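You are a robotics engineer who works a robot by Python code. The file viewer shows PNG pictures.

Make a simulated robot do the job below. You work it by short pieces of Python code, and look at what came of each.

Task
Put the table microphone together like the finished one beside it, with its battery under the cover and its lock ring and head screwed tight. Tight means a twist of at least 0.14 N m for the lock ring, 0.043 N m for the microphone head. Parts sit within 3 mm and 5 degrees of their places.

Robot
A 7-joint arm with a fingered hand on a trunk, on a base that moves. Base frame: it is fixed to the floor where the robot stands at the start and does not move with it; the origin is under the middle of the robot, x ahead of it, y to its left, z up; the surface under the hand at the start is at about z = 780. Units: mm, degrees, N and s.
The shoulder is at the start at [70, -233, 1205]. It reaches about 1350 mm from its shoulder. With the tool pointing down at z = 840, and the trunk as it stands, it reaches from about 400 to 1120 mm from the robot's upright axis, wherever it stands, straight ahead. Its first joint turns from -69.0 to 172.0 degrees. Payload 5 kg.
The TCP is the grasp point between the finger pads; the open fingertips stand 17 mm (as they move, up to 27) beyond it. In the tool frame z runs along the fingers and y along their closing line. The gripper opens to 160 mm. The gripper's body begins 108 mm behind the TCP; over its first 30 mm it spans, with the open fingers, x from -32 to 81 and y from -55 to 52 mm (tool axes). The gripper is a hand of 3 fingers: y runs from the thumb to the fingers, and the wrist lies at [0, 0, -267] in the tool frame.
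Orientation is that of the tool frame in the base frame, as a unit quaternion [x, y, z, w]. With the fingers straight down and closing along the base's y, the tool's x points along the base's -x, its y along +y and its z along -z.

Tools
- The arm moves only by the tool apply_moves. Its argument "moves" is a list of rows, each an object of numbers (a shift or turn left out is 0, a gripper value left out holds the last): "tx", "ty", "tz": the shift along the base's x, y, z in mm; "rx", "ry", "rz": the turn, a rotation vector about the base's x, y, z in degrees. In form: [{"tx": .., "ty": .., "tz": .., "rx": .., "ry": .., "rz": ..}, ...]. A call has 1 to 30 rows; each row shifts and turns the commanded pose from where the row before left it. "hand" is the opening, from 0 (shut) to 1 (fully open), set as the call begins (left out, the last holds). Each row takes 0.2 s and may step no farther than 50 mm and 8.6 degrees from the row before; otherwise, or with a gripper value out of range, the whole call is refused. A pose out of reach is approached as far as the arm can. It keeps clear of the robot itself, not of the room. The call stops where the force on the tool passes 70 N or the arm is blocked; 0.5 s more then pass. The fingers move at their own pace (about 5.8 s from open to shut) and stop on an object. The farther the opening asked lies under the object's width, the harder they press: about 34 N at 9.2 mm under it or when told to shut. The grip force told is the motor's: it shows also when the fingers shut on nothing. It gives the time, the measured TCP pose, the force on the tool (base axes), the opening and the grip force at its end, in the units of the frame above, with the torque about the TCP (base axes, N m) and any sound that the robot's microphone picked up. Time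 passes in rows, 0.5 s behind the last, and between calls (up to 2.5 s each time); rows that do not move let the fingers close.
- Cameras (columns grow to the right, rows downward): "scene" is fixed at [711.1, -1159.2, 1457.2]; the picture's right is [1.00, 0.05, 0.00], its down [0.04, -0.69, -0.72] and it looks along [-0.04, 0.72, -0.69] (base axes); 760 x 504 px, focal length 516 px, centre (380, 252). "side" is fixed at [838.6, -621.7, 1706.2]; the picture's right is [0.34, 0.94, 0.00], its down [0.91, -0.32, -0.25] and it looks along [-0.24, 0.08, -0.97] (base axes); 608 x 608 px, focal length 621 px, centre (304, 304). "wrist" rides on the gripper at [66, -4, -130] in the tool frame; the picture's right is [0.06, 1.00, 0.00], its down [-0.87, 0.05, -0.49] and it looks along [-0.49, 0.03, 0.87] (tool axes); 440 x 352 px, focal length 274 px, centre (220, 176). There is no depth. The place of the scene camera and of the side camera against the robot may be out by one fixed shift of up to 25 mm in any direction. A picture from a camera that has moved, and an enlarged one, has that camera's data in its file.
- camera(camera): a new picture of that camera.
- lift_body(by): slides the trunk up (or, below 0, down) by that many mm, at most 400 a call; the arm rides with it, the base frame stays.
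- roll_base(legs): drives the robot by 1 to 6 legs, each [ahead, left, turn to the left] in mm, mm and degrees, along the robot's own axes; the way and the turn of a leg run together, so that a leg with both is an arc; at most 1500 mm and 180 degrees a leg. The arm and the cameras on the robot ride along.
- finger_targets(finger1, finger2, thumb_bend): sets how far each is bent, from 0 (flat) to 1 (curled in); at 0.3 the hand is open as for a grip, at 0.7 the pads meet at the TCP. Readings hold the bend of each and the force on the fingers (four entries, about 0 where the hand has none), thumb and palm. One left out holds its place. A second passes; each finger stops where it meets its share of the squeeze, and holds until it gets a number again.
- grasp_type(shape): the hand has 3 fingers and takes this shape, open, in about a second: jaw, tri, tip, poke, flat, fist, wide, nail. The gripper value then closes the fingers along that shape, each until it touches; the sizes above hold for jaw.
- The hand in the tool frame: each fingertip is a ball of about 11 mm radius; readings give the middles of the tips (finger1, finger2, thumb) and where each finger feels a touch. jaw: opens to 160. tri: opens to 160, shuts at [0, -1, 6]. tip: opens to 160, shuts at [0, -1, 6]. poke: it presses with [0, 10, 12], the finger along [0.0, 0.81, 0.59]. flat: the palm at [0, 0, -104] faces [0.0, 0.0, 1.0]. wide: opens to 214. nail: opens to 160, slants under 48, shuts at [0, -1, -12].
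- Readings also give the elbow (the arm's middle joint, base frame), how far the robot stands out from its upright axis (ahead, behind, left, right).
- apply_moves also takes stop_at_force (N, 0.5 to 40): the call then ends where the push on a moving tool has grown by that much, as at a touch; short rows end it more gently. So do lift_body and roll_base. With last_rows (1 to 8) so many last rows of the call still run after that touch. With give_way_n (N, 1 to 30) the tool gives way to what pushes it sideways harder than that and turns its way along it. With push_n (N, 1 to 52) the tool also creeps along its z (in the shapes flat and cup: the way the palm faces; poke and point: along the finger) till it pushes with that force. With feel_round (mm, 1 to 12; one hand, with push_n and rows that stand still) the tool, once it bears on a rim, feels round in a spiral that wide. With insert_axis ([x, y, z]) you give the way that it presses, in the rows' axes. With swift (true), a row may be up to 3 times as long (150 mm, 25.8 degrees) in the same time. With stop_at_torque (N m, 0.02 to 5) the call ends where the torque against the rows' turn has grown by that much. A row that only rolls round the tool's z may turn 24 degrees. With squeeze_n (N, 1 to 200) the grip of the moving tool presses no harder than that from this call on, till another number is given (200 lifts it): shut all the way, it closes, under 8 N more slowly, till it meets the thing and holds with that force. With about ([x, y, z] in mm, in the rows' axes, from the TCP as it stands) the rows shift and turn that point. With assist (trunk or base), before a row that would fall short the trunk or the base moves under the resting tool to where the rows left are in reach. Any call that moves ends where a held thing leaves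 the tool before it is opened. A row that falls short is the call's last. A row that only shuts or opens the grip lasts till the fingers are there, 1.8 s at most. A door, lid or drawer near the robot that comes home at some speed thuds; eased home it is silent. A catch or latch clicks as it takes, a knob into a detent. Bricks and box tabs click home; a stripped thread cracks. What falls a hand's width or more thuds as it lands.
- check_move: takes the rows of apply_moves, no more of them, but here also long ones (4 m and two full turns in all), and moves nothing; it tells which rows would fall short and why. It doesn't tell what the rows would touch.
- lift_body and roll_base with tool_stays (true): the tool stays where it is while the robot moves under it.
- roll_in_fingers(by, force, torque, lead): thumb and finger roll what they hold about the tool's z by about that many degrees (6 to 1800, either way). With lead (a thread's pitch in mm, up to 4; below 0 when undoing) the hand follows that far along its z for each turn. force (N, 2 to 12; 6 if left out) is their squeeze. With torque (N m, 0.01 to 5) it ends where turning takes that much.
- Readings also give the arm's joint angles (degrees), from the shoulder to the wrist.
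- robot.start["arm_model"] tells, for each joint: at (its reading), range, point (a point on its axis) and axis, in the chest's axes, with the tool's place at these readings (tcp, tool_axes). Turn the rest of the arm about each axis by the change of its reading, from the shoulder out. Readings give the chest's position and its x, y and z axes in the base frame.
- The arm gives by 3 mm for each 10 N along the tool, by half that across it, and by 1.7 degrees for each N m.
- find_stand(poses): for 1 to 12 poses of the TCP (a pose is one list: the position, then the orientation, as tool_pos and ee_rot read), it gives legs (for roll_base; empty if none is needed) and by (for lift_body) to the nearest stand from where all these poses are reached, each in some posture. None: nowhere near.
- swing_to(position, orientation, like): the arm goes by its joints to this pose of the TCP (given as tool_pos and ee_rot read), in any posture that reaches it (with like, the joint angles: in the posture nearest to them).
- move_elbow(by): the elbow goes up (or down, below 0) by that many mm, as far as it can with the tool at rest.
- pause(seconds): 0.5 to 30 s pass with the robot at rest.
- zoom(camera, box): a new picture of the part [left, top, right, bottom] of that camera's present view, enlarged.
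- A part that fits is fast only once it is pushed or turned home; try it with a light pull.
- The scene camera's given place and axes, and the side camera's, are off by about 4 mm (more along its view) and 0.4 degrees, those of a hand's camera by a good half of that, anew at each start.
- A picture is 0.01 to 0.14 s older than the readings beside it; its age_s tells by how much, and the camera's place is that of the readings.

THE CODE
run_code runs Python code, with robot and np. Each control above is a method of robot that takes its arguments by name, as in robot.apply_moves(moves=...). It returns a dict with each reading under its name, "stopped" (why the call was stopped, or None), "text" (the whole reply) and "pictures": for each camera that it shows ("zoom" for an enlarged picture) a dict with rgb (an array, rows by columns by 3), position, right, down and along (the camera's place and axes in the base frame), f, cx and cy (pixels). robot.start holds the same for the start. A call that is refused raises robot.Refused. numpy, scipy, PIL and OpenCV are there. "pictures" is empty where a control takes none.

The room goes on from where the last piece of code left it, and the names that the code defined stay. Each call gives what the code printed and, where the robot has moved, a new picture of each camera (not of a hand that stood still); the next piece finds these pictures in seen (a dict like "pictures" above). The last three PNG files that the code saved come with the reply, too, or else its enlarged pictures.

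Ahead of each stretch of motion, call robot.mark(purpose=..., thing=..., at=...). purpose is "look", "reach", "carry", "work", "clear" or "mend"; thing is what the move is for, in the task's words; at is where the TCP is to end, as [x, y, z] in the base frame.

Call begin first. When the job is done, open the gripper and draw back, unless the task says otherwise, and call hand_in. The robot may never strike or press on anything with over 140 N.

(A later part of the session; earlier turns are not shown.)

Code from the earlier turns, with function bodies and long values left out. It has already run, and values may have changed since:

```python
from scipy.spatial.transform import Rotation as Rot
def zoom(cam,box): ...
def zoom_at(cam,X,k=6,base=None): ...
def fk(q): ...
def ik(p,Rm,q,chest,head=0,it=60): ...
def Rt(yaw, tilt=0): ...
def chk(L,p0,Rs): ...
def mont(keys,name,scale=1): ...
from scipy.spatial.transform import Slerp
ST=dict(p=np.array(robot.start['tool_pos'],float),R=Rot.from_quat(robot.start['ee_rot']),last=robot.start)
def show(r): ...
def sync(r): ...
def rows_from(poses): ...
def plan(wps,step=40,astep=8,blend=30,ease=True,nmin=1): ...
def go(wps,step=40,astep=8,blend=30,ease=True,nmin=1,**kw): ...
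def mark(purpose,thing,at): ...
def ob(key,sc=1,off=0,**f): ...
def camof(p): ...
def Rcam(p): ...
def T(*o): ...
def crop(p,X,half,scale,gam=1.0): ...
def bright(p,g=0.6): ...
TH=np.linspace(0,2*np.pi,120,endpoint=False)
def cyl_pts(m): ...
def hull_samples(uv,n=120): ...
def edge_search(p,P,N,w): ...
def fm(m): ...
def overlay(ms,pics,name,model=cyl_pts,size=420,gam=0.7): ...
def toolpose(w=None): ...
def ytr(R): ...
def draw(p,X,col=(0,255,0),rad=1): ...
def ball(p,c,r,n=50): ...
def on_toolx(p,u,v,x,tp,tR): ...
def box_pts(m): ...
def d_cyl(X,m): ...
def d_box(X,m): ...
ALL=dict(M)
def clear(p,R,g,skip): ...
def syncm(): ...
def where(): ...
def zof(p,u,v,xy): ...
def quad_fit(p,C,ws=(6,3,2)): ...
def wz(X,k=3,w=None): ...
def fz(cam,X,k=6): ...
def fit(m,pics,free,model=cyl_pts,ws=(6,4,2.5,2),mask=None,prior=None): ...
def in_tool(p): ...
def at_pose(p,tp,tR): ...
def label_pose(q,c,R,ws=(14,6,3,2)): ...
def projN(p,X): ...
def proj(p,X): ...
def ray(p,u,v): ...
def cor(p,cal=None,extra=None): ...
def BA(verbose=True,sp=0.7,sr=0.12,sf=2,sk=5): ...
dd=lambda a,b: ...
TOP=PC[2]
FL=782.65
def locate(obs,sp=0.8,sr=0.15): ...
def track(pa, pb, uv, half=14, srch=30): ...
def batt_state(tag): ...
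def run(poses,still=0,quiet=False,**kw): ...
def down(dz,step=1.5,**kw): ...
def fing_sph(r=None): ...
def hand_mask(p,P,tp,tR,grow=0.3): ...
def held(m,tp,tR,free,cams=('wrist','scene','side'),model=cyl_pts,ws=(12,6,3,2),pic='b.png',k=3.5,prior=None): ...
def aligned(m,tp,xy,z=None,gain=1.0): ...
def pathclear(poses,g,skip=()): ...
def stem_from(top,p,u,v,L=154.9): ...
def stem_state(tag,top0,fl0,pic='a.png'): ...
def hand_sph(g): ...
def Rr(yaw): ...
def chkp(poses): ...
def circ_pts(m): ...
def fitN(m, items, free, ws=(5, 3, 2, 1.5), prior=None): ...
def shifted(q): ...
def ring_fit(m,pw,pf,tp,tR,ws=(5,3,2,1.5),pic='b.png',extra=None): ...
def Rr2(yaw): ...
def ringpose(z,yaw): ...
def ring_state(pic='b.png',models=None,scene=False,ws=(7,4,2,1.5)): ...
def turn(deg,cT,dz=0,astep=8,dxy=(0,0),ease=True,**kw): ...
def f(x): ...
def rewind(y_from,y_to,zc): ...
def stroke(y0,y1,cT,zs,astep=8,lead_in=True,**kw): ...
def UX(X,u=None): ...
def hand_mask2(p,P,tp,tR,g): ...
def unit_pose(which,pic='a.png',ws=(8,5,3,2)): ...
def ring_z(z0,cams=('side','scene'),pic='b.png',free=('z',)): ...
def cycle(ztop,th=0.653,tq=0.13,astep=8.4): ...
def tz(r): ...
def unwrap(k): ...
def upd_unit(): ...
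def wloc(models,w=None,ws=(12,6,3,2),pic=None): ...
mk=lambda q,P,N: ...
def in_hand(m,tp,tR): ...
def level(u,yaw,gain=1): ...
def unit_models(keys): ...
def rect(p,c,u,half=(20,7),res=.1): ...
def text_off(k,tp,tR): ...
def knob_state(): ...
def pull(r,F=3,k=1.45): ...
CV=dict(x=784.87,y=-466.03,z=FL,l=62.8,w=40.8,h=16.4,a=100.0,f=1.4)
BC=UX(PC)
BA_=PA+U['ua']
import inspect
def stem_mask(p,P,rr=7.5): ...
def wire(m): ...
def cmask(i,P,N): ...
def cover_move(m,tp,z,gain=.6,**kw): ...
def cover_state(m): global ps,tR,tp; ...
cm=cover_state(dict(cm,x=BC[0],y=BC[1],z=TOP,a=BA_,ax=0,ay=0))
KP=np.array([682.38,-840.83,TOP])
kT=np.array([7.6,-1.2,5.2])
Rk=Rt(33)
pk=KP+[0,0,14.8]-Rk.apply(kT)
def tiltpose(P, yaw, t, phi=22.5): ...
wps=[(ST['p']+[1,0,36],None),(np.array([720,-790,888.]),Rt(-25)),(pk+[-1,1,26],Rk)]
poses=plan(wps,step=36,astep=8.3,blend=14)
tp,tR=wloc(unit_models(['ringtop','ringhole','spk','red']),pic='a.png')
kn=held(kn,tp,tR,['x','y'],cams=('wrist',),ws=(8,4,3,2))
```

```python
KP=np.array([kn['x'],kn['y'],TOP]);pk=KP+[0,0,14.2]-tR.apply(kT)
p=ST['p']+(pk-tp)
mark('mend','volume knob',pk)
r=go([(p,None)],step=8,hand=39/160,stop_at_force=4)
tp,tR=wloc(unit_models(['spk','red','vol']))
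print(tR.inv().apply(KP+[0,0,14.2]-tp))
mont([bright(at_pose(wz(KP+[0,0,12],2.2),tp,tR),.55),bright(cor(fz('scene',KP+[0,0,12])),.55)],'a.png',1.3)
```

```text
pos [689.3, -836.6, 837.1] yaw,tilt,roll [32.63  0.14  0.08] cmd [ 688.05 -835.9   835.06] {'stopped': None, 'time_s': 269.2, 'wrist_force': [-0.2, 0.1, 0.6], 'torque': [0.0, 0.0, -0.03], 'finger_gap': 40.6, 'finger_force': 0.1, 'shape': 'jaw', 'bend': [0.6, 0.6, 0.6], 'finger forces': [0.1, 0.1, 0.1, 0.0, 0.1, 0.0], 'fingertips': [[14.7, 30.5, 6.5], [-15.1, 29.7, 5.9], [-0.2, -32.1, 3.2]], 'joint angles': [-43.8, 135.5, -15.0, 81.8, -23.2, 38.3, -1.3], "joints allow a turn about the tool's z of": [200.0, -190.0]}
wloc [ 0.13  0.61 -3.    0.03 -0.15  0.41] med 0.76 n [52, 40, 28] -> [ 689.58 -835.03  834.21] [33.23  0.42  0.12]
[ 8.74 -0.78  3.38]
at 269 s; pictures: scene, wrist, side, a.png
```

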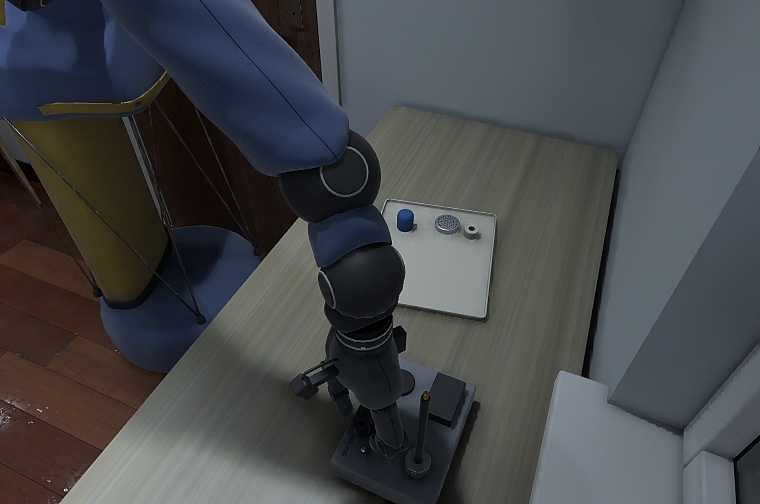

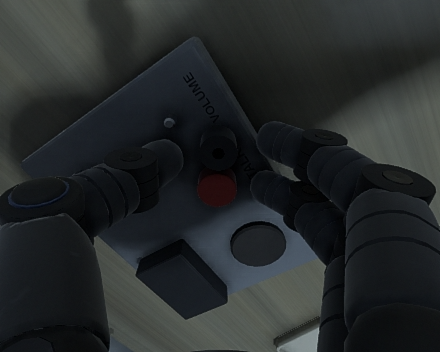

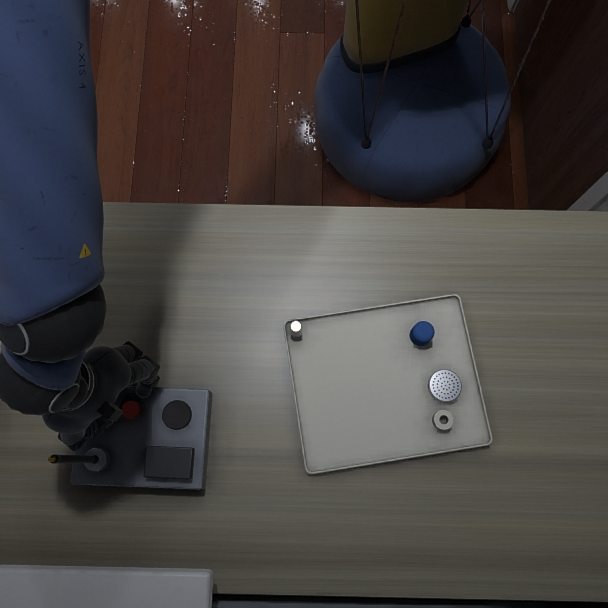

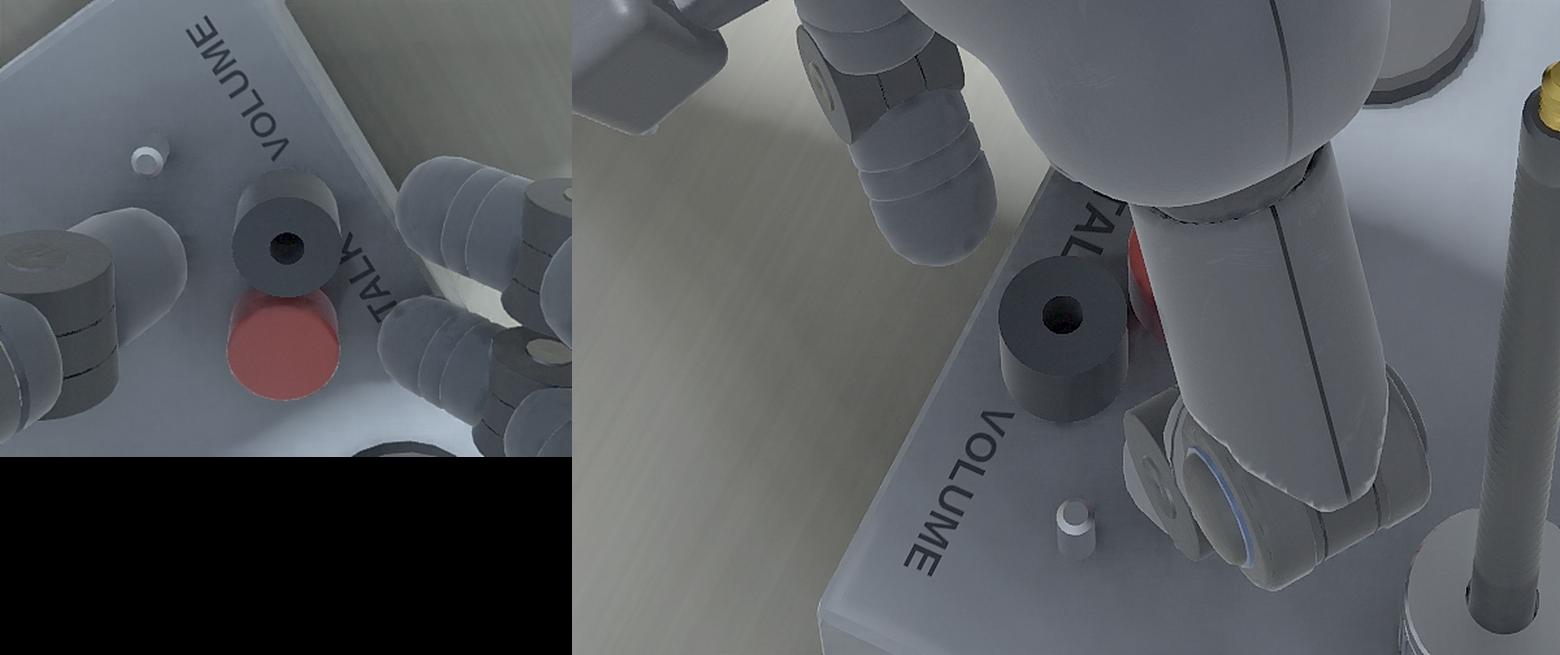

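```python
tp,tR=wloc(unit_models(['spk','red','volcyl'])+[cyl_pts(kn),box_pts(dict(cm,z=TOP+.3,ax=0,ay=0))],pic='a.png')
print(tR.inv().apply(KP+[0,0,14.2]-tp),tp[2]-TOP)
```

```text
wloc [-0.95 -0.06 -1.55 -0.12 -0.05 -0.03] med 0.43 n [59, 49, 46, 60, 60] -> [ 688.5  -835.7   835.66] [32.79  0.25  0.05]
[ 7.46 -0.87  4.86] 19.097002190969647
at 269 s; pictures: none, as the robot has not moved
```

```python
r=robot.finger_targets(finger1=0.69,thumb_bend=0.678);ST['last']=r;show(r)
mont([bright(at_pose(wz(KP+[0,0,12],2.2),tp,tR),.55),bright(cor(fz('scene',KP+[0,0,12])),.55)],'a.png',1.3)
```

```text
pos [688.7, -835.3, 837.3] yaw,tilt,roll [32.77  0.11 -0.03] cmd [ 688.05 -835.9   835.06] {'stopped': None, 'time_s': 270.5, 'wrist_force': [-0.4, 1.0, 4.5], 'mean force': [0.07, -0.73, 2.99], 'torque': [-0.12, -0.03, -0.01], 'finger_gap': 36.5, 'finger_force': 3.1, 'shape': 'fingers', 'bend': [0.63, 0.6, 0.65], 'finger forces': [2.2, 0.0, 0.0, 0.0, 3.9, 0.1], 'fingertips': [[14.8, 22.6, 9.7], [-15.1, 29.7, 5.9], [0.2, -25.6, 6.9]], 'touch': [[8.9, 22.0, 21.2], None, [0.9, -29.4, 20.1]], 'joint angles': [-43.7, 135.5, -15.1, 81.8, -23.3, 38.1, -1.3]}
at 270 s; pictures: scene, wrist, side, a.png
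```

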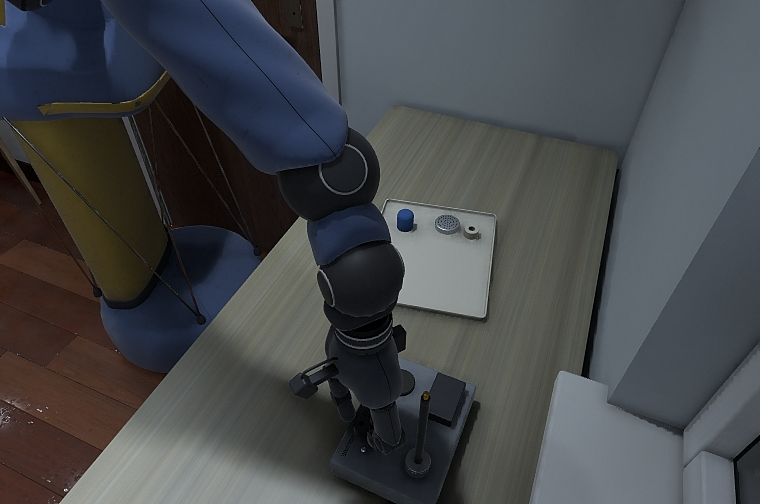

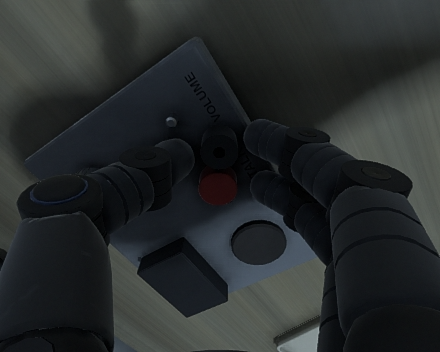

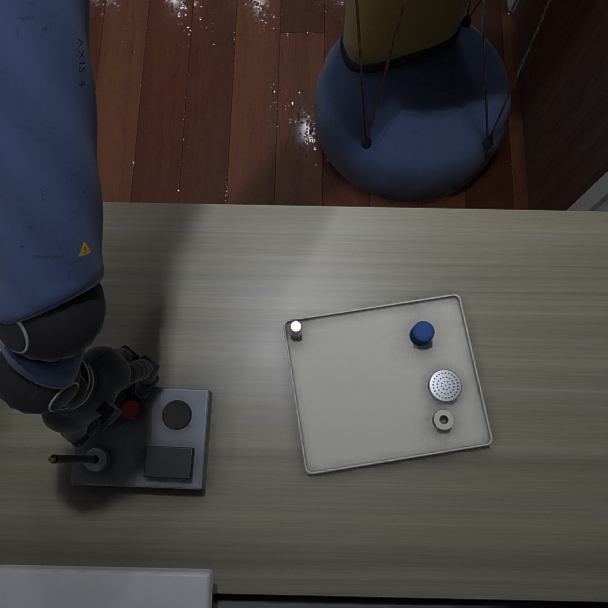

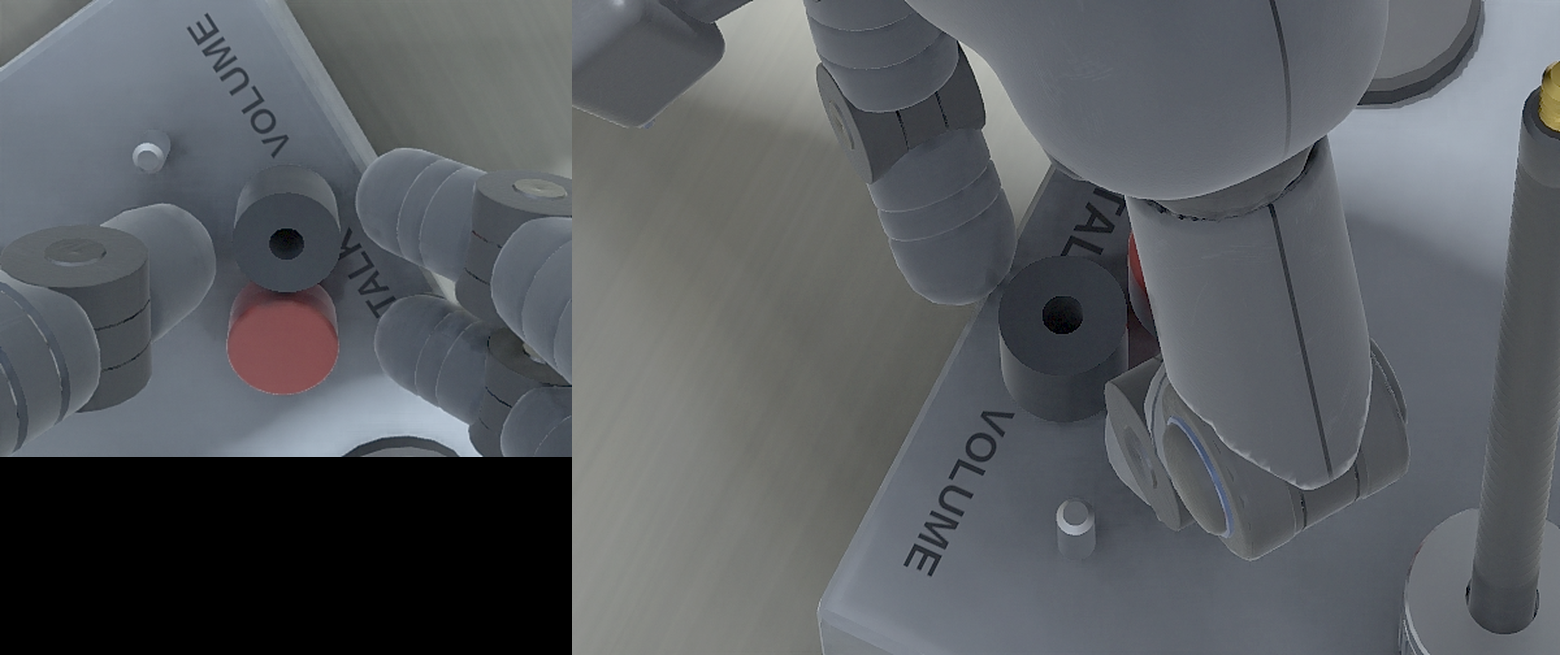

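```python
r=run([(ST['p']+[0,0,2.8],ST['R'])])
r=robot.finger_targets(finger1=0.685,thumb_bend=0.695);ST['last']=r;show(r)
mont([bright(wz(KP+[0,0,12],2.2),.55),bright(cor(fz('scene',KP+[0,0,12])),.55)],'a.png',1.3)
```

```text
pos [688.6, -835.8, 839.5] yaw,tilt,roll [32.63  0.14  0.08] cmd [ 688.6 -835.8  839.5] {'stopped': 'stopped in row 1: the held thing left the tool; the commanded pose is now the measured one', 'time_s': 271.4, 'wrist_force': [-0.2, 0.4, -0.1], 'torque': [-0.01, 0.0, -0.04], 'finger_gap': 29.3, 'finger_force': 0.1, 'shape': 'fingers', 'bend': [0.66, 0.6, 0.66], 'finger forces': [0.0, 0.0, 0.0, 0.0, 0.0, 0.0], 'fingertips': [[14.8, 17.4, 8.1], [-15.1, 29.7, 5.9], [-0.2, -23.7, 6.9]], 'joint angles': [-43.6, 135.6, -15.1, 81.8, -23.3, 38.5, -1.3], "joints allow a turn about the tool's z of": [200.0, -190.0], 'stopped in row 1': 'the held thing left the tool; the commanded pose is now the measured one'}
pos [688.4, -835.7, 839.3] yaw,tilt,roll [32.63  0.14  0.08] cmd [ 688.6 -835.8  839.5] {'stopped': None, 'time_s': 272.4, 'wrist_force': [0.7, -0.8, 0.5], 'mean force': [0.19, -0.21, 0.19], 'torque': [0.02, -0.05, 0.02], 'finger_gap': 22.1, 'finger_force': 7.5, 'shape': 'fingers', 'bend': [0.65, 0.6, 0.69], 'finger forces': [7.2, 0.0, 0.0, 0.0, 7.5, 0.1], 'fingertips': [[15.2, 19.5, 7.8], [-15.1, 29.7, 5.9], [-0.4, -14.3, 6.0]], 'touch': [[11.4, 13.1, 7.1], None, [3.9, -4.5, 5.1]], 'joint angles': [-43.5, 135.5, -15.1, 81.8, -23.3, 38.4, -1.3]}
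at 272 s; pictures: scene, wrist, side, a.png
```

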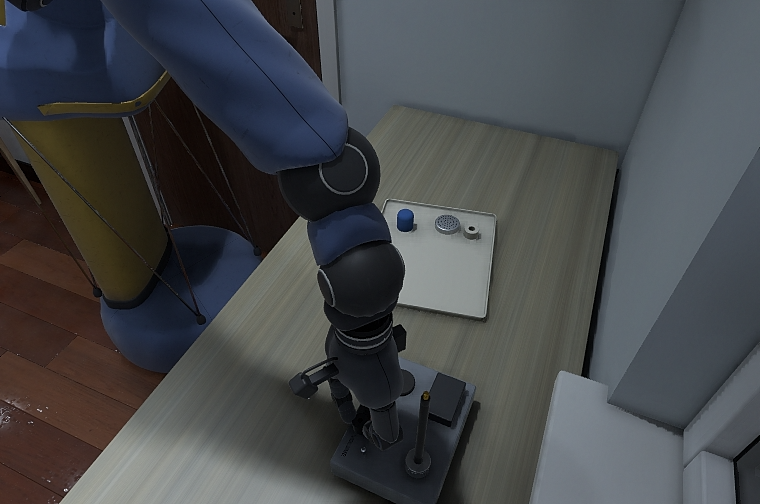

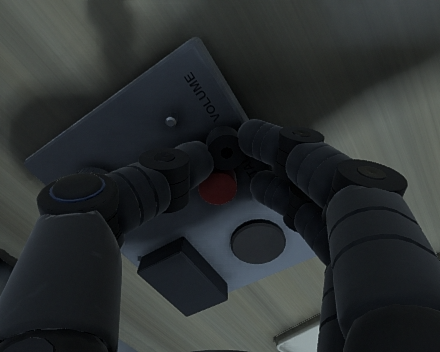

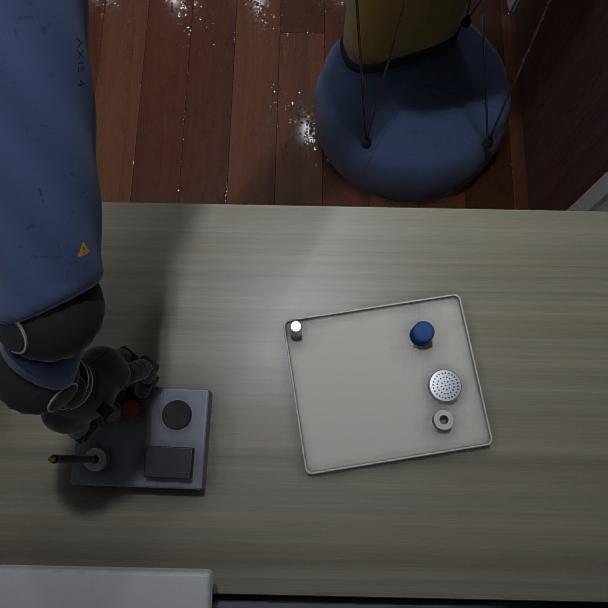

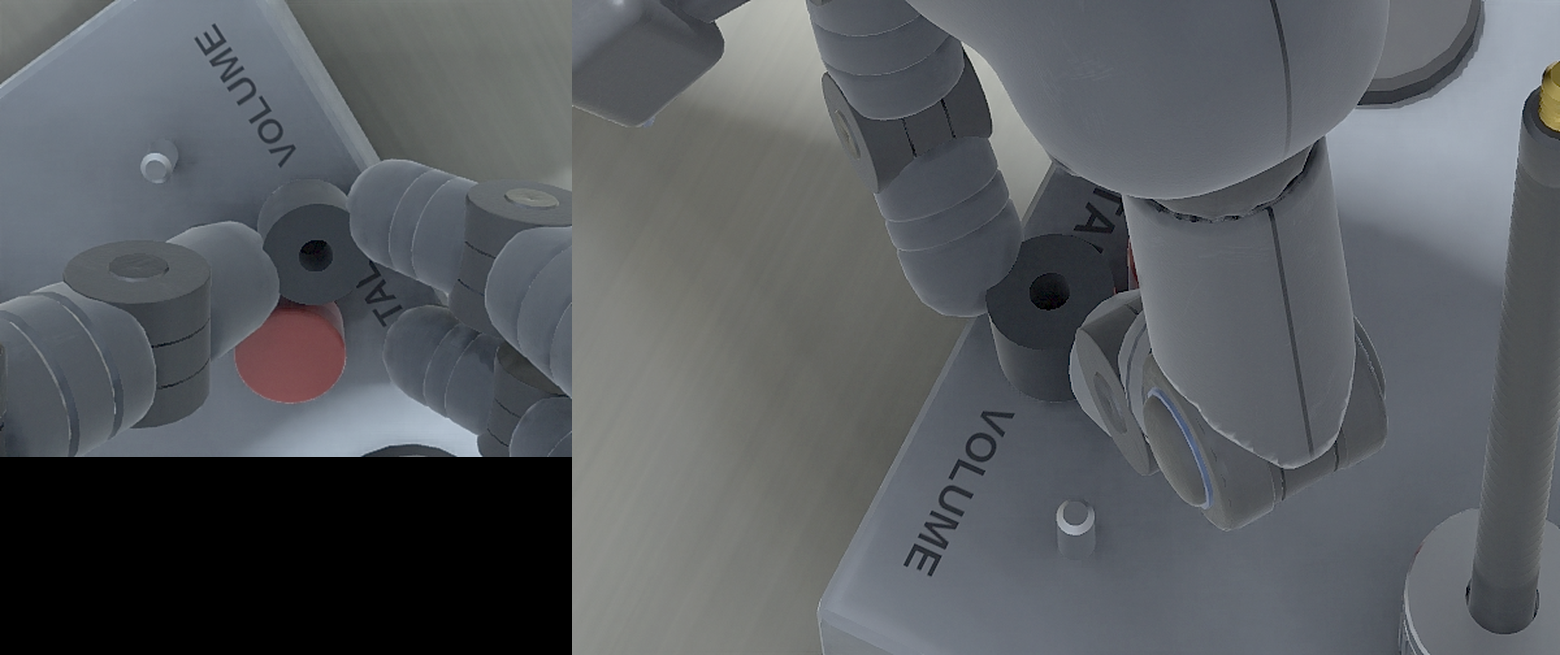

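```python
tp,tR=wloc(unit_models(['spk','volcyl'])+[box_pts(dict(cm,z=TOP+.3,ax=0,ay=0))])
c=tp+tR.apply([7.5,3.5,0]);kn2=held(dict(kn,x=c[0],y=c[1],ax=0,ay=0),tp,tR,['x','y'],cams=('wrist',),ws=(6,4,3,2))
print('knob bottom in tool',tR.inv().apply(np.array([kn2['x'],kn2['y'],TOP])-tp))
c=tp+tR.apply([60,-4,-130]);q=bright(cor(fz('scene',c,5)),.55)
al=np.array([-.49,.03,.87]);dn=np.array([-.87,.05,-.49]);rt=np.array([.06,1,0])
CAMB=np.array([np.array([66,-4,-130])+a*al+b*dn+c_*rt for a in(0,-24) for b in(-11,11) for c_ in(-11,11)])
print(CAMB.round())
q=draw(q,tp+tR.apply(CAMB),rad=2.5)
q2=draw(bright(cor(fz('side',c,5)),.55),tp+tR.apply(CAMB),rad=2.5)
mont([q,q2],'a.png')
```

```text
wloc [-0.81 -1.71 -1.59  0.2  -0.26 -0.09] med 0.37 n [59, 46, 60] -> [ 688.19 -836.19  837.98] [32.72  0.54  0.11]
held {'x': 680.84, 'y': -836.82, 'z': np.float64(816.56), 'r': 10.42, 'h': 17, 'f': 0.5, 'inl': 0.38, 'med': 0.26, 'ax': 0, 'ay': 0}
knob bottom in tool [ 6.72  3.41 21.36]
[[  75.  -16. -125.]
 [  76.    6. -125.]
 [  56.  -14. -135.]
 [  57.    8. -135.]
 [  87.  -16. -145.]
 [  88.    6. -145.]
 [  68.  -15. -156.]
 [  69.    7. -156.]]
at 272 s; pictures: b.png, a.png
```

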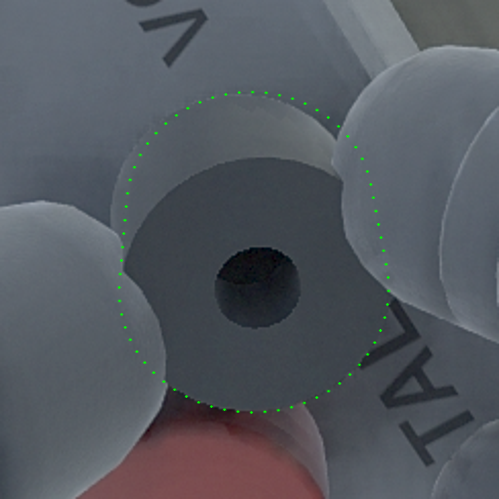

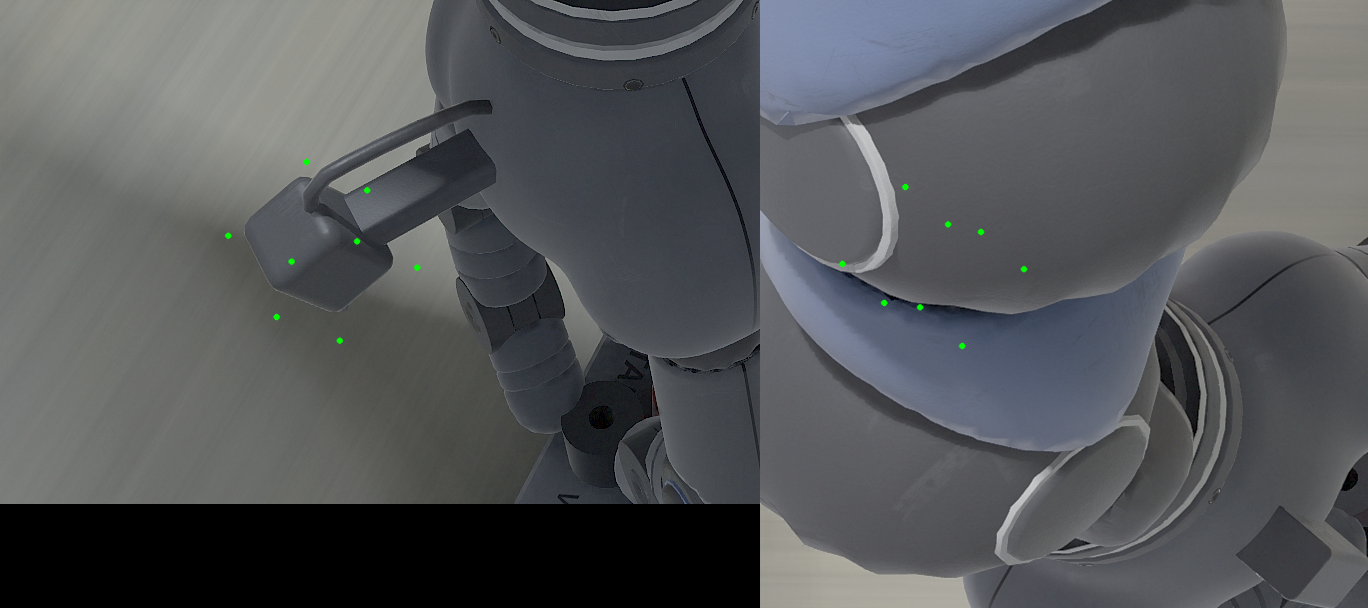

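```python
kn2=held(dict(kn2,ax=-3,ay=5,x=kn2['x']+.8,y=kn2['y']-1.2,z=TOP+.8),tp,tR,['x','y','z','ax','ay'],cams=('wrist','scene'),ws=(6,4,3,2))
kc,ku=in_hand(kn2,tp,tR);print(kc,ku)
KX=tR.inv().apply(cyl_pts(kn2)-tp)
def tiltR(yaw,t,phi):
    R=Rt(yaw);d=R.apply([np.sin(np.radians(phi)),np.cos(np.radians(phi)),0]);return Rot.from_rotvec(-t*d,degrees=True)*R
S=hand_sph(22);F1=S[15:30];THB=S[30:45]
for phi in(0,8,14,20):
    for t in(60,63,66):
        R=tiltR(-22,t,phi);z0=R.apply(KX)[:,2].min();lo=lambda S:round((R.apply(S[:,:3])[:,2]-S[:,3]).min()-z0,1)
        print(phi,t,'knob tilt',round(np.degrees(np.arccos(R.apply(ku)[2])),1),'f1',lo(F1),'thumb',lo(THB),'cam',round(R.apply(CAMB)[:,2].min()-z0,1))
```

```text
held {'x': 681.39, 'y': -837.97, 'z': 818.12, 'r': 10.42, 'h': 17, 'f': 0.5, 'inl': 0.56, 'med': 0.24, 'ax': -5.39, 'ay': 2.43}
[ 6.86  2.14 19.81] [ 0.05  0.09 -0.99]
0 60 knob tilt 62.8 f1 -1.9 thumb 10.6 cam 21.4
0 63 knob tilt 65.8 f1 -2.5 thumb 10.3 cam 12.3
0 66 knob tilt 68.8 f1 -3.1 thumb 10.0 cam 2.8
8 60 knob tilt 62.1 f1 0.5 thumb 7.5 cam 20.9
8 63 knob tilt 65.1 f1 -0.1 thumb 7.2 cam 11.8
8 66 knob tilt 68.1 f1 -0.6 thumb 6.8 cam 2.4
14 60 knob tilt 61.5 f1 2.3 thumb 5.1 cam 20.5
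14 63 knob tilt 64.5 f1 1.8 thumb 4.7 cam 11.5
14 66 knob tilt 67.5 f1 1.3 thumb 4.3 cam 2.0
20 60 knob tilt 61.0 f1 4.1 thumb 2.8 cam 20.7
20 63 knob tilt 63.9 f1 3.7 thumb 2.3 cam 12.0
20 66 knob tilt 66.9 f1 3.3 thumb 1.8 cam 2.6
at 272 s; pictures: b.png
```

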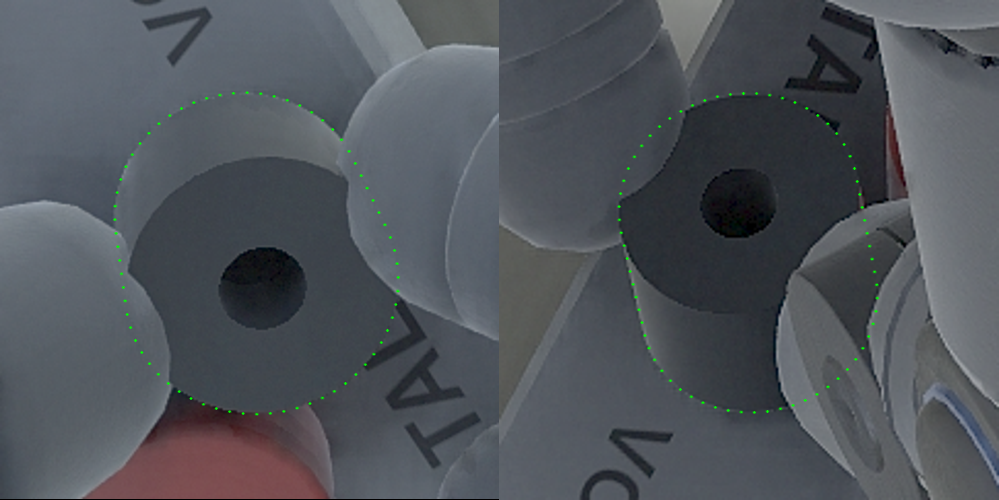

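```python
ALL.pop('knob',None)
Rf=tiltR(-22,64,16);KF=np.array([772,-497.]);X=Rf.apply(KX);pf=np.r_[KF-X.mean(0)[:2],FL-X[:,2].min()];print(pf)
wps=[(ST['p']+[0,0,30],None),(np.array([720,-700,868.]),tiltR(5,22,16)),(pf+[0,0,52],Rf),(pf+[0,0,9],Rf)]
poses=plan(wps,step=28,astep=6.5,blend=18);print(len(poses),pathclear(poses,30));print(robot.check_move(moves=rows_from(poses))['text'][:600])
```

```text
[ 769.57 -502.16  806.2 ]
18 [(9, 'u_red'), (11, 'u_stem'), (19, 'u_stem'), (22, 'u_red'), (29, 'u_spk'), (28, 'u_spk'), (29, 'u_spk'), (33, 'unit'), (44, 'unit'), (55, 'rim3'), (55, 'rim3'), (54, 'rim3'), (54, 'rim3'), (52, 'head'), (44, 'head'), (32, 'head'), (19, 'tray'), (12, 'tray')]
every row is in reach
fingertips at the last pose, as now bent (base frame): [[776.0, -479.0, 803.0], [788.0, -479.0, 833.0], [771.0, -516.0, 809.0]]
at 272 s; pictures: scene, wrist, side
```

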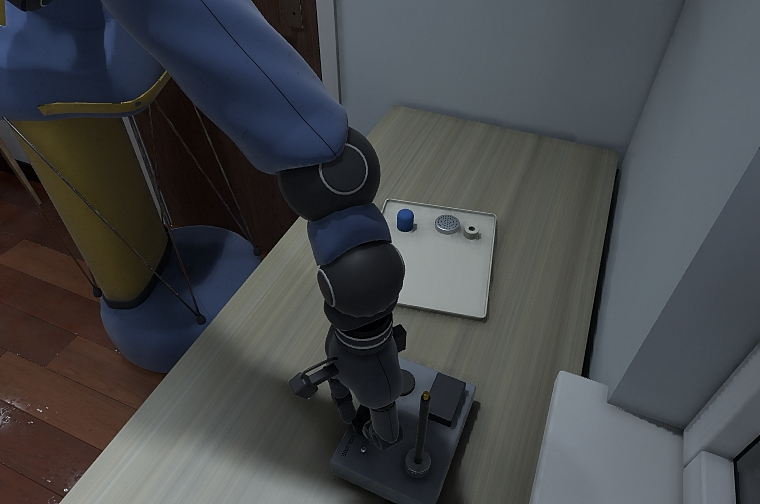

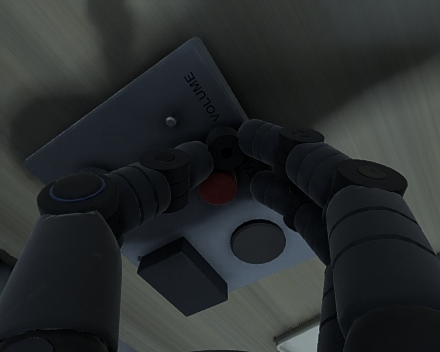

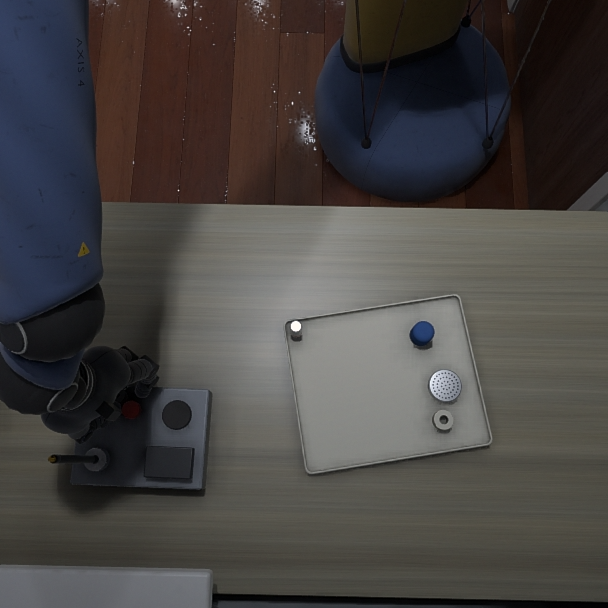

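```python
print([clear(pf,Rf,40,[k for k in ALL if k!=kk]) for kk in('blue','head','rim0','floor')])
mark('mend','volume knob',pf)
r=run(poses)
tp,tR=toolpose();c=tp+tR.apply(KX.mean(0))
mont([bright(wz(c,2.2),.55),bright(cor(fz('scene',c-[40,0,0],4)),.7),bright(cor(fz('side',c,5)),.7)],'a.png')
```

```text
[(9, 'blue'), (13, 'head'), (25, 'rim0'), (5, 'floor')]
pos [770.4, -501.9, 817.5] yaw,tilt,roll [-39.17  59.54  29.33] cmd [ 769.57 -502.16  815.2 ] {'stopped': None, 'time_s': 276.6, 'wrist_force': [-0.2, -1.4, -0.1], 'torque': [0.04, 0.0, -0.04], 'finger_gap': 22.1, 'finger_force': 6.9, 'shape': 'fingers', 'bend': [0.64, 0.6, 0.69], 'finger forces': [7.1, 0.0, 0.0, 0.1, 6.9, 0.0], 'fingertips': [[15.0, 19.5, 7.6], [-15.1, 29.7, 5.9], [-0.4, -11.8, 3.5]], 'touch': [[11.4, 14.1, 7.6], None, [3.4, -3.9, 7.1]], 'joint angles': [-57.2, 114.4, 9.8, 122.8, 24.6, -48.4, 26.6], "joints allow a turn about the tool's z of": [150.0, -220.0]}
at 277 s; pictures: scene, wrist, side, a.png
```

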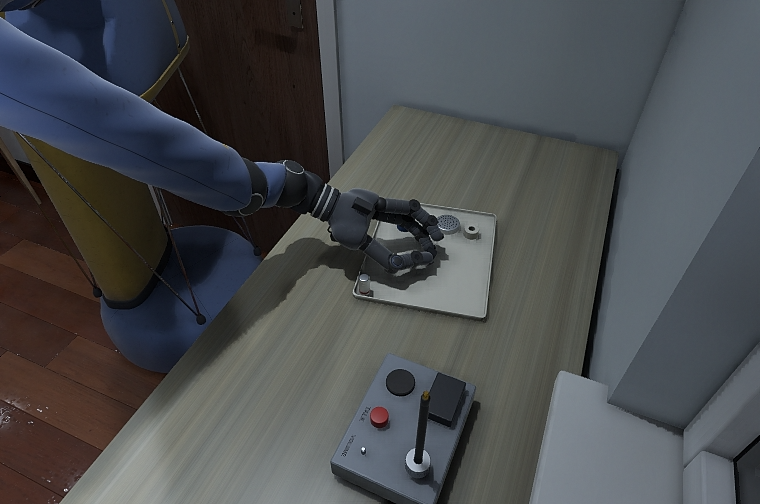

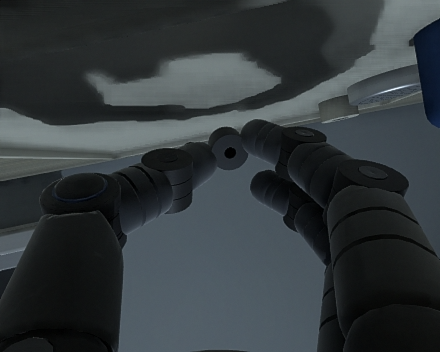

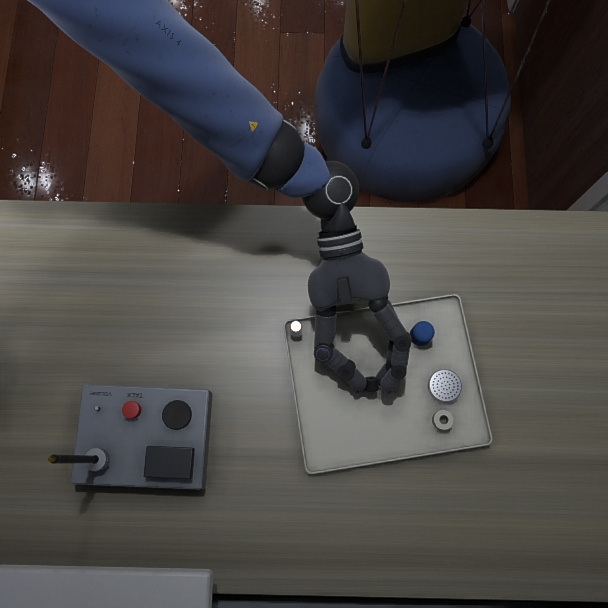

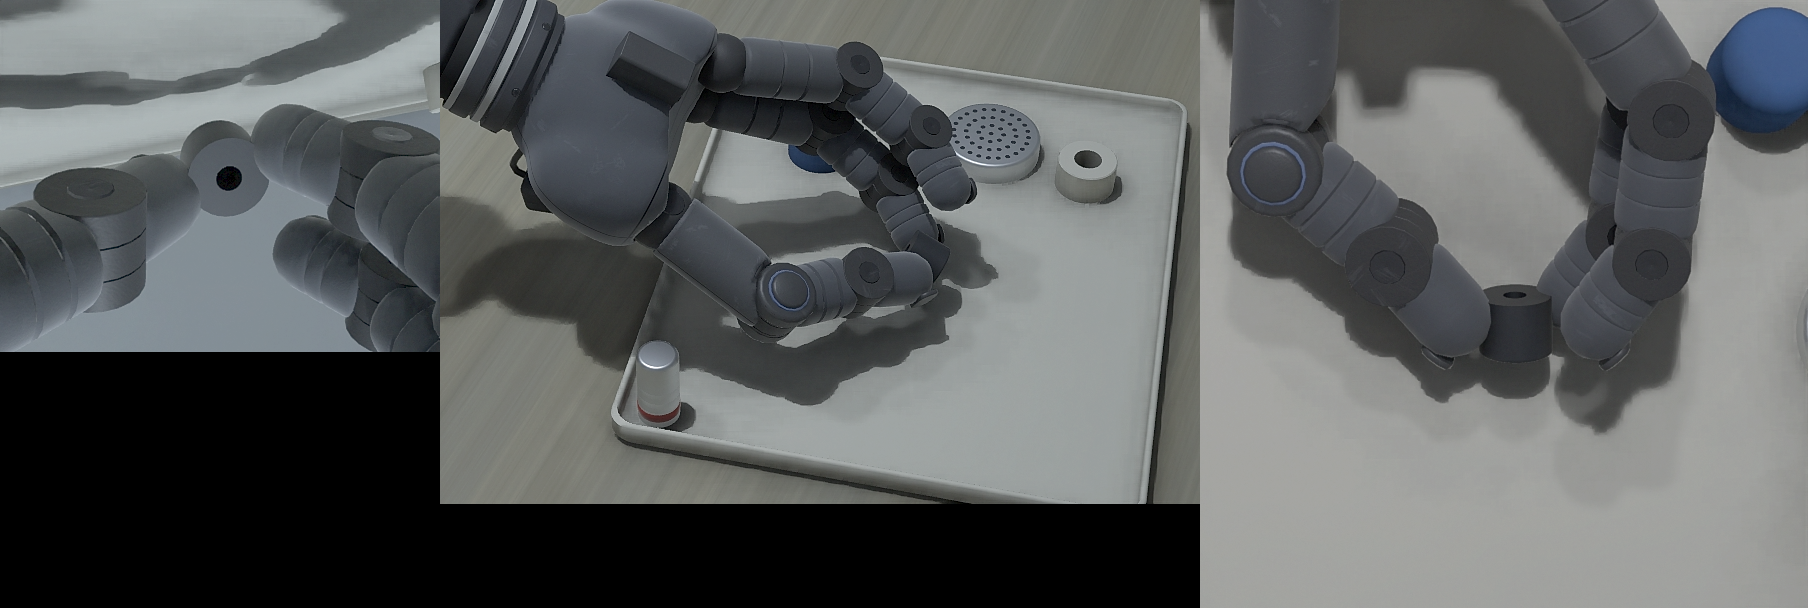

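```python
def lie_pts(m):
    # centre x,y,z; axis from the hole end to the closed end: azimuth az, elevation el
    az,el=np.radians([m['az'],m['el']]);a=np.array([np.cos(el)*np.cos(az),np.cos(el)*np.sin(az),np.sin(el)]);e1=np.array([-np.sin(az),np.cos(az),0]);e2=np.cross(a,e1)
    r,h,f=10.42,17,1.5;prof=[(r,0)]+[(r-f+f*np.cos(t),h-f+f*np.sin(t)) for t in np.linspace(0,np.pi/2,4)]
    return np.vstack([np.array([m['x'],m['y'],m['z']])+a*(z-h/2)+rr*(np.outer(np.cos(TH),e1)+np.outer(np.sin(TH),e2)) for rr,z in prof])
u=-tR.apply(ku);c=tp+tR.apply(kc+ku*8.5)
lk=dict(x=c[0],y=c[1],z=c[2],az=np.degrees(np.arctan2(u[1],u[0])),el=np.degrees(np.arcsin(u[2])));print(fm(lk))
lk=held(lk,tp,tR,['x','y','z','az','el'],cams=('wrist','side','scene'),model=lie_pts,ws=(8,5,3,2))
print('gap to floor',lie_pts(lk)[:,2].min()-FL)
```

```text
{'x': np.float64(777.84), 'y': np.float64(-500.44), 'z': np.float64(807.51), 'az': np.float64(-12.38), 'el': np.float64(-24.76)}
held {'x': 778.11, 'y': -499.05, 'z': 807.69, 'az': -16.75, 'el': -24.44, 'inl': 0.44, 'med': 0.24}
gap to floor 12.526342042739657
at 277 s; pictures: b.png
```

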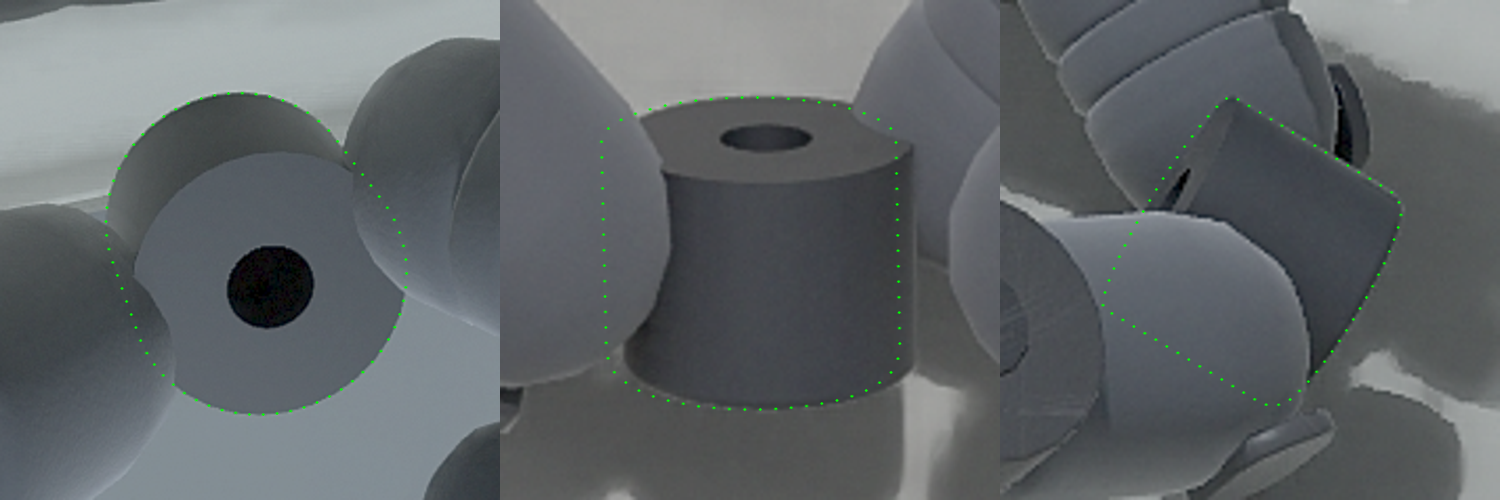

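```python
p0=ST['p'].copy()
r=run([(p0-[0,0,d],ST['R']) for d in(3,6.5,9,10.5,11.6,12.5)],stop_at_force=2.5)
r=run([],still=2,hand=33/160)
tp,tR=toolpose();c=tp+tR.apply(KX.mean(0))
mont([bright(wz(c,2.2),.55),bright(cor(fz('scene',c,6)),.7),bright(cor(fz('side',c,6)),.7)],'a.png')
```

```text
pos [769.2, -501.6, 806.8] yaw,tilt,roll [-39.17  59.54  29.33] cmd [ 769.57 -502.16  806.8 ] {'stopped': "stopped in row 6: the force on the tool changed by as much as was asked; the commanded pose now lies on the row's line, as far along as the tool got", 'time_s': 278.2, 'wrist_force': [0.0, 0.8, 0.1], 'torque': [-0.01, 0.03, 0.01], 'finger_gap': 22.2, 'finger_force': 6.6, 'shape': 'fingers', 'bend': [0.64, 0.6, 0.69], 'finger forces': [6.9, 0.1, 0.0, 0.0, 6.6, 0.0], 'fingertips': [[14.4, 21.6, 8.2], [-15.1, 29.7, 5.9], [-0.4, -11.8, 3.5]], 'touch': [[12.3, 14.1, 6.9], None, [2.9, -4.5, 7.3]], 'joint angles': [-59.3, 114.9, 10.4, 122.1, 26.4, -48.4, 25.9], "joints allow a turn about the tool's z of": [150.0, -210.0], 'stopped in row 6': "the force on the tool changed by as much as was asked; the commanded pose now lies on the row's line, as far along as the tool got"}
pos [769.1, -501.6, 806.8] yaw,tilt,roll [-39.17  59.54  29.33] cmd [ 769.57 -502.16  806.8 ] {'stopped': None, 'time_s': 279.9, 'wrist_force': [0.1, 0.4, -0.2], 'mean force': [0.15, 0.2, -0.12], 'torque': [0.0, 0.01, 0.01], 'finger_gap': 33.6, 'finger_force': 0.0, 'shape': 'jaw', 'bend': [0.62, 0.62, 0.61], 'finger forces': [0.0, 0.1, 0.0, 0.0, 0.0, 0.0], 'fingertips': [[14.6, 26.6, 5.9], [-15.0, 26.9, 5.8], [0.6, -27.7, 5.7]], 'joint angles': [-59.3, 114.9, 10.4, 122.2, 26.4, -48.5, 25.9], "joints allow a turn about the tool's z of": [150.0, -210.0]}
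at 280 s; pictures: scene, wrist, side, a.png
```

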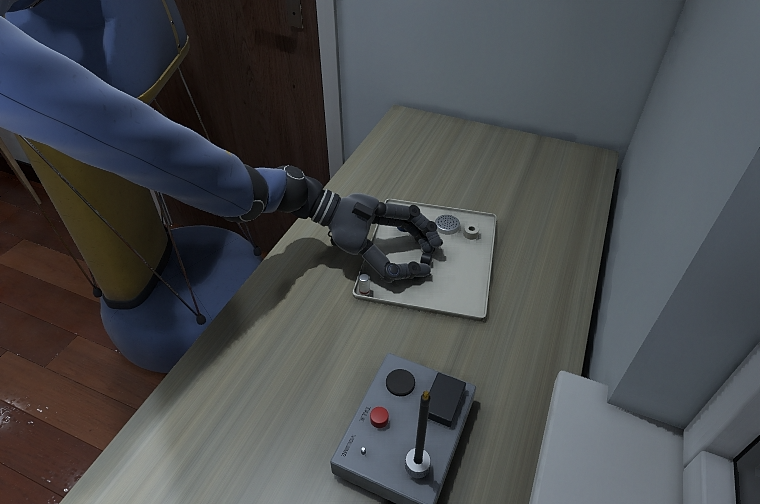

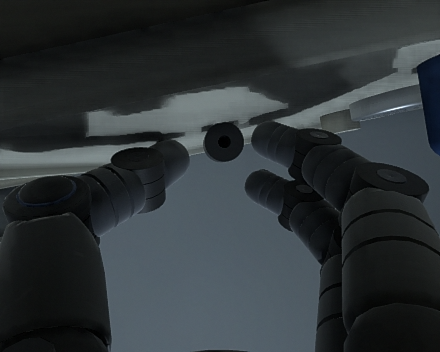

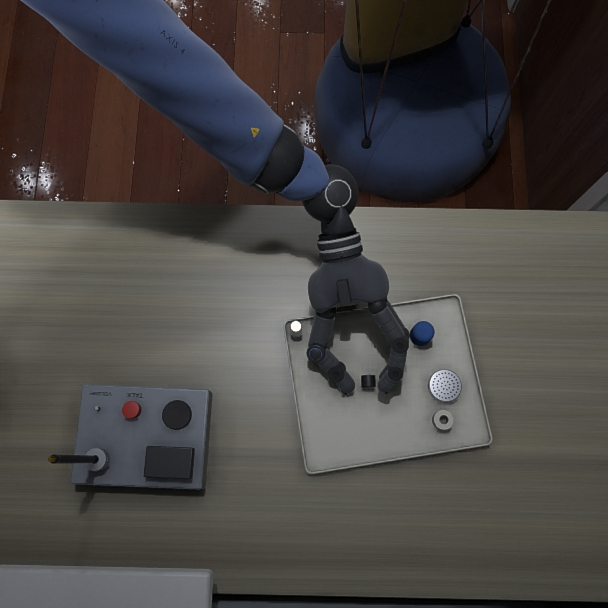

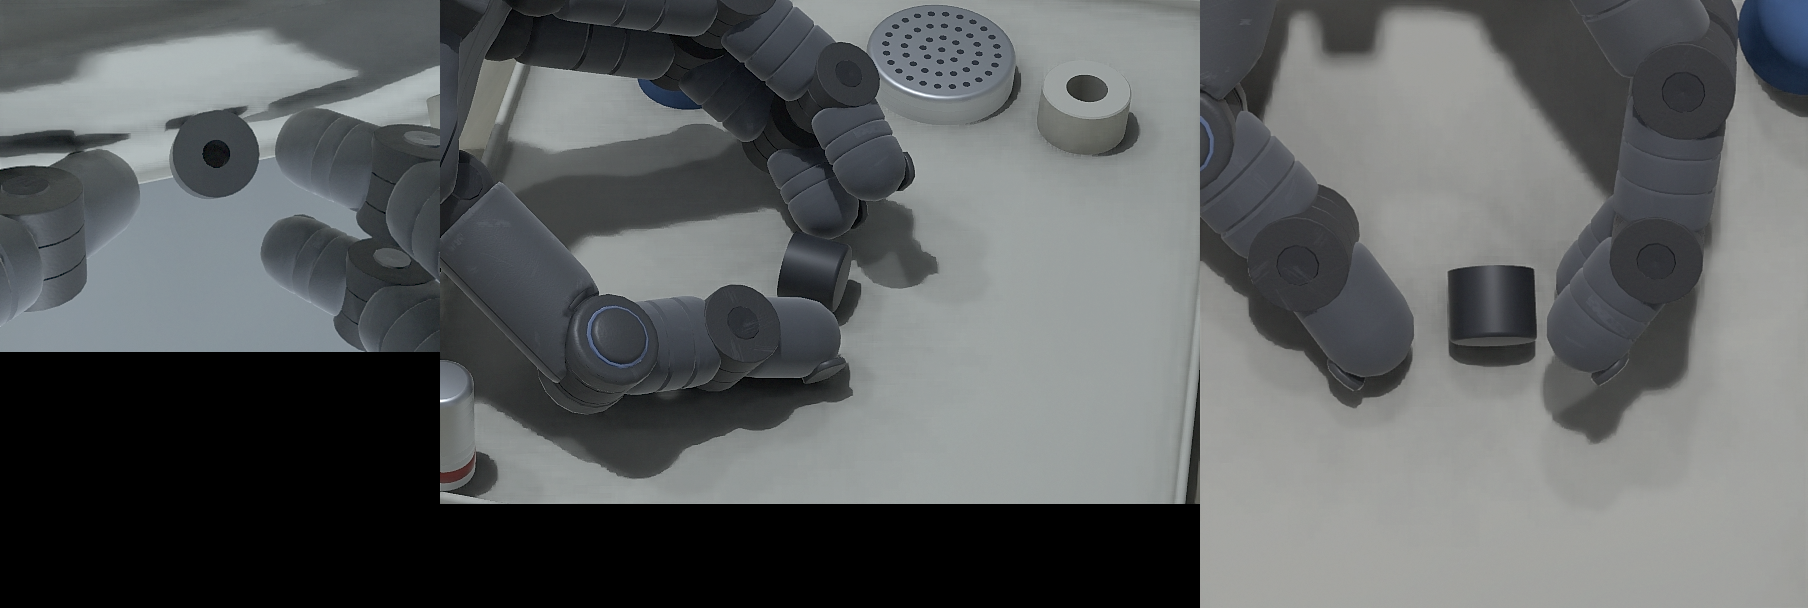

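```python
for _ in range(2):
    lk=held(dict(lk,x=773,y=-501,z=FL+10.42,el=0,az=-15),tp,tR,['x','y','az'],cams=('wrist','side','scene'),model=lie_pts,ws=(16,8,5,3,2))
kT=np.array([7.5,-.5,5.2]);a=np.array([np.cos(np.radians(lk['az'])),np.sin(np.radians(lk['az'])),0])
PP=np.array([lk['x'],lk['y'],FL+13.9])+1.5*a;yw=lk['az']-22.5
err=ST['p']-tp;print('cmd-act',err,'pinch now',tp+tR.apply(kT),PP,yw)
P0=ST['p']+ST['R'].apply(kT);sl=Slerp([0,1],Rot.concatenate([ST['R'],Rt(yw)]));poses=[]
for t in (.04,.13,.25,.37,.49,.61,.73,.85,.95,1):
    R=sl(t);P=P0*(1-t)+(PP+[0,0,2])*t+[0,0,4*min(1,t*8,(1-t)*8)];poses.append((P-R.apply(kT),R))
print(pathclear(poses,33),chkp(poses),max(np.linalg.norm([r_['rx'],r_['ry'],r_['rz']]) for r_ in rows_from(poses)))
```

```text
held {'x': 772.08, 'y': -498.47, 'z': 793.07, 'az': -18.64, 'el': 0, 'inl': 0.66, 'med': 0.25}
held {'x': 772.08, 'y': -498.49, 'z': 793.07, 'az': -18.53, 'el': 0, 'inl': 0.65, 'med': 0.25}
cmd-act [-1.01 -0.5  -0.67] pinch now [ 772.15 -500.24  798.58] [ 773.5  -498.97  796.55] -41.02622107940971
[(4, 'tray'), (7, 'tray'), (6, 'tray'), (6, 'tray'), (6, 'tray'), (6, 'tray'), (7, 'tray'), (7, 'tray'), (5, 'tray'), (4, 'tray')] every row is in reach 7.977506212317264
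at 280 s; pictures: scene, wrist, side, b.png
```

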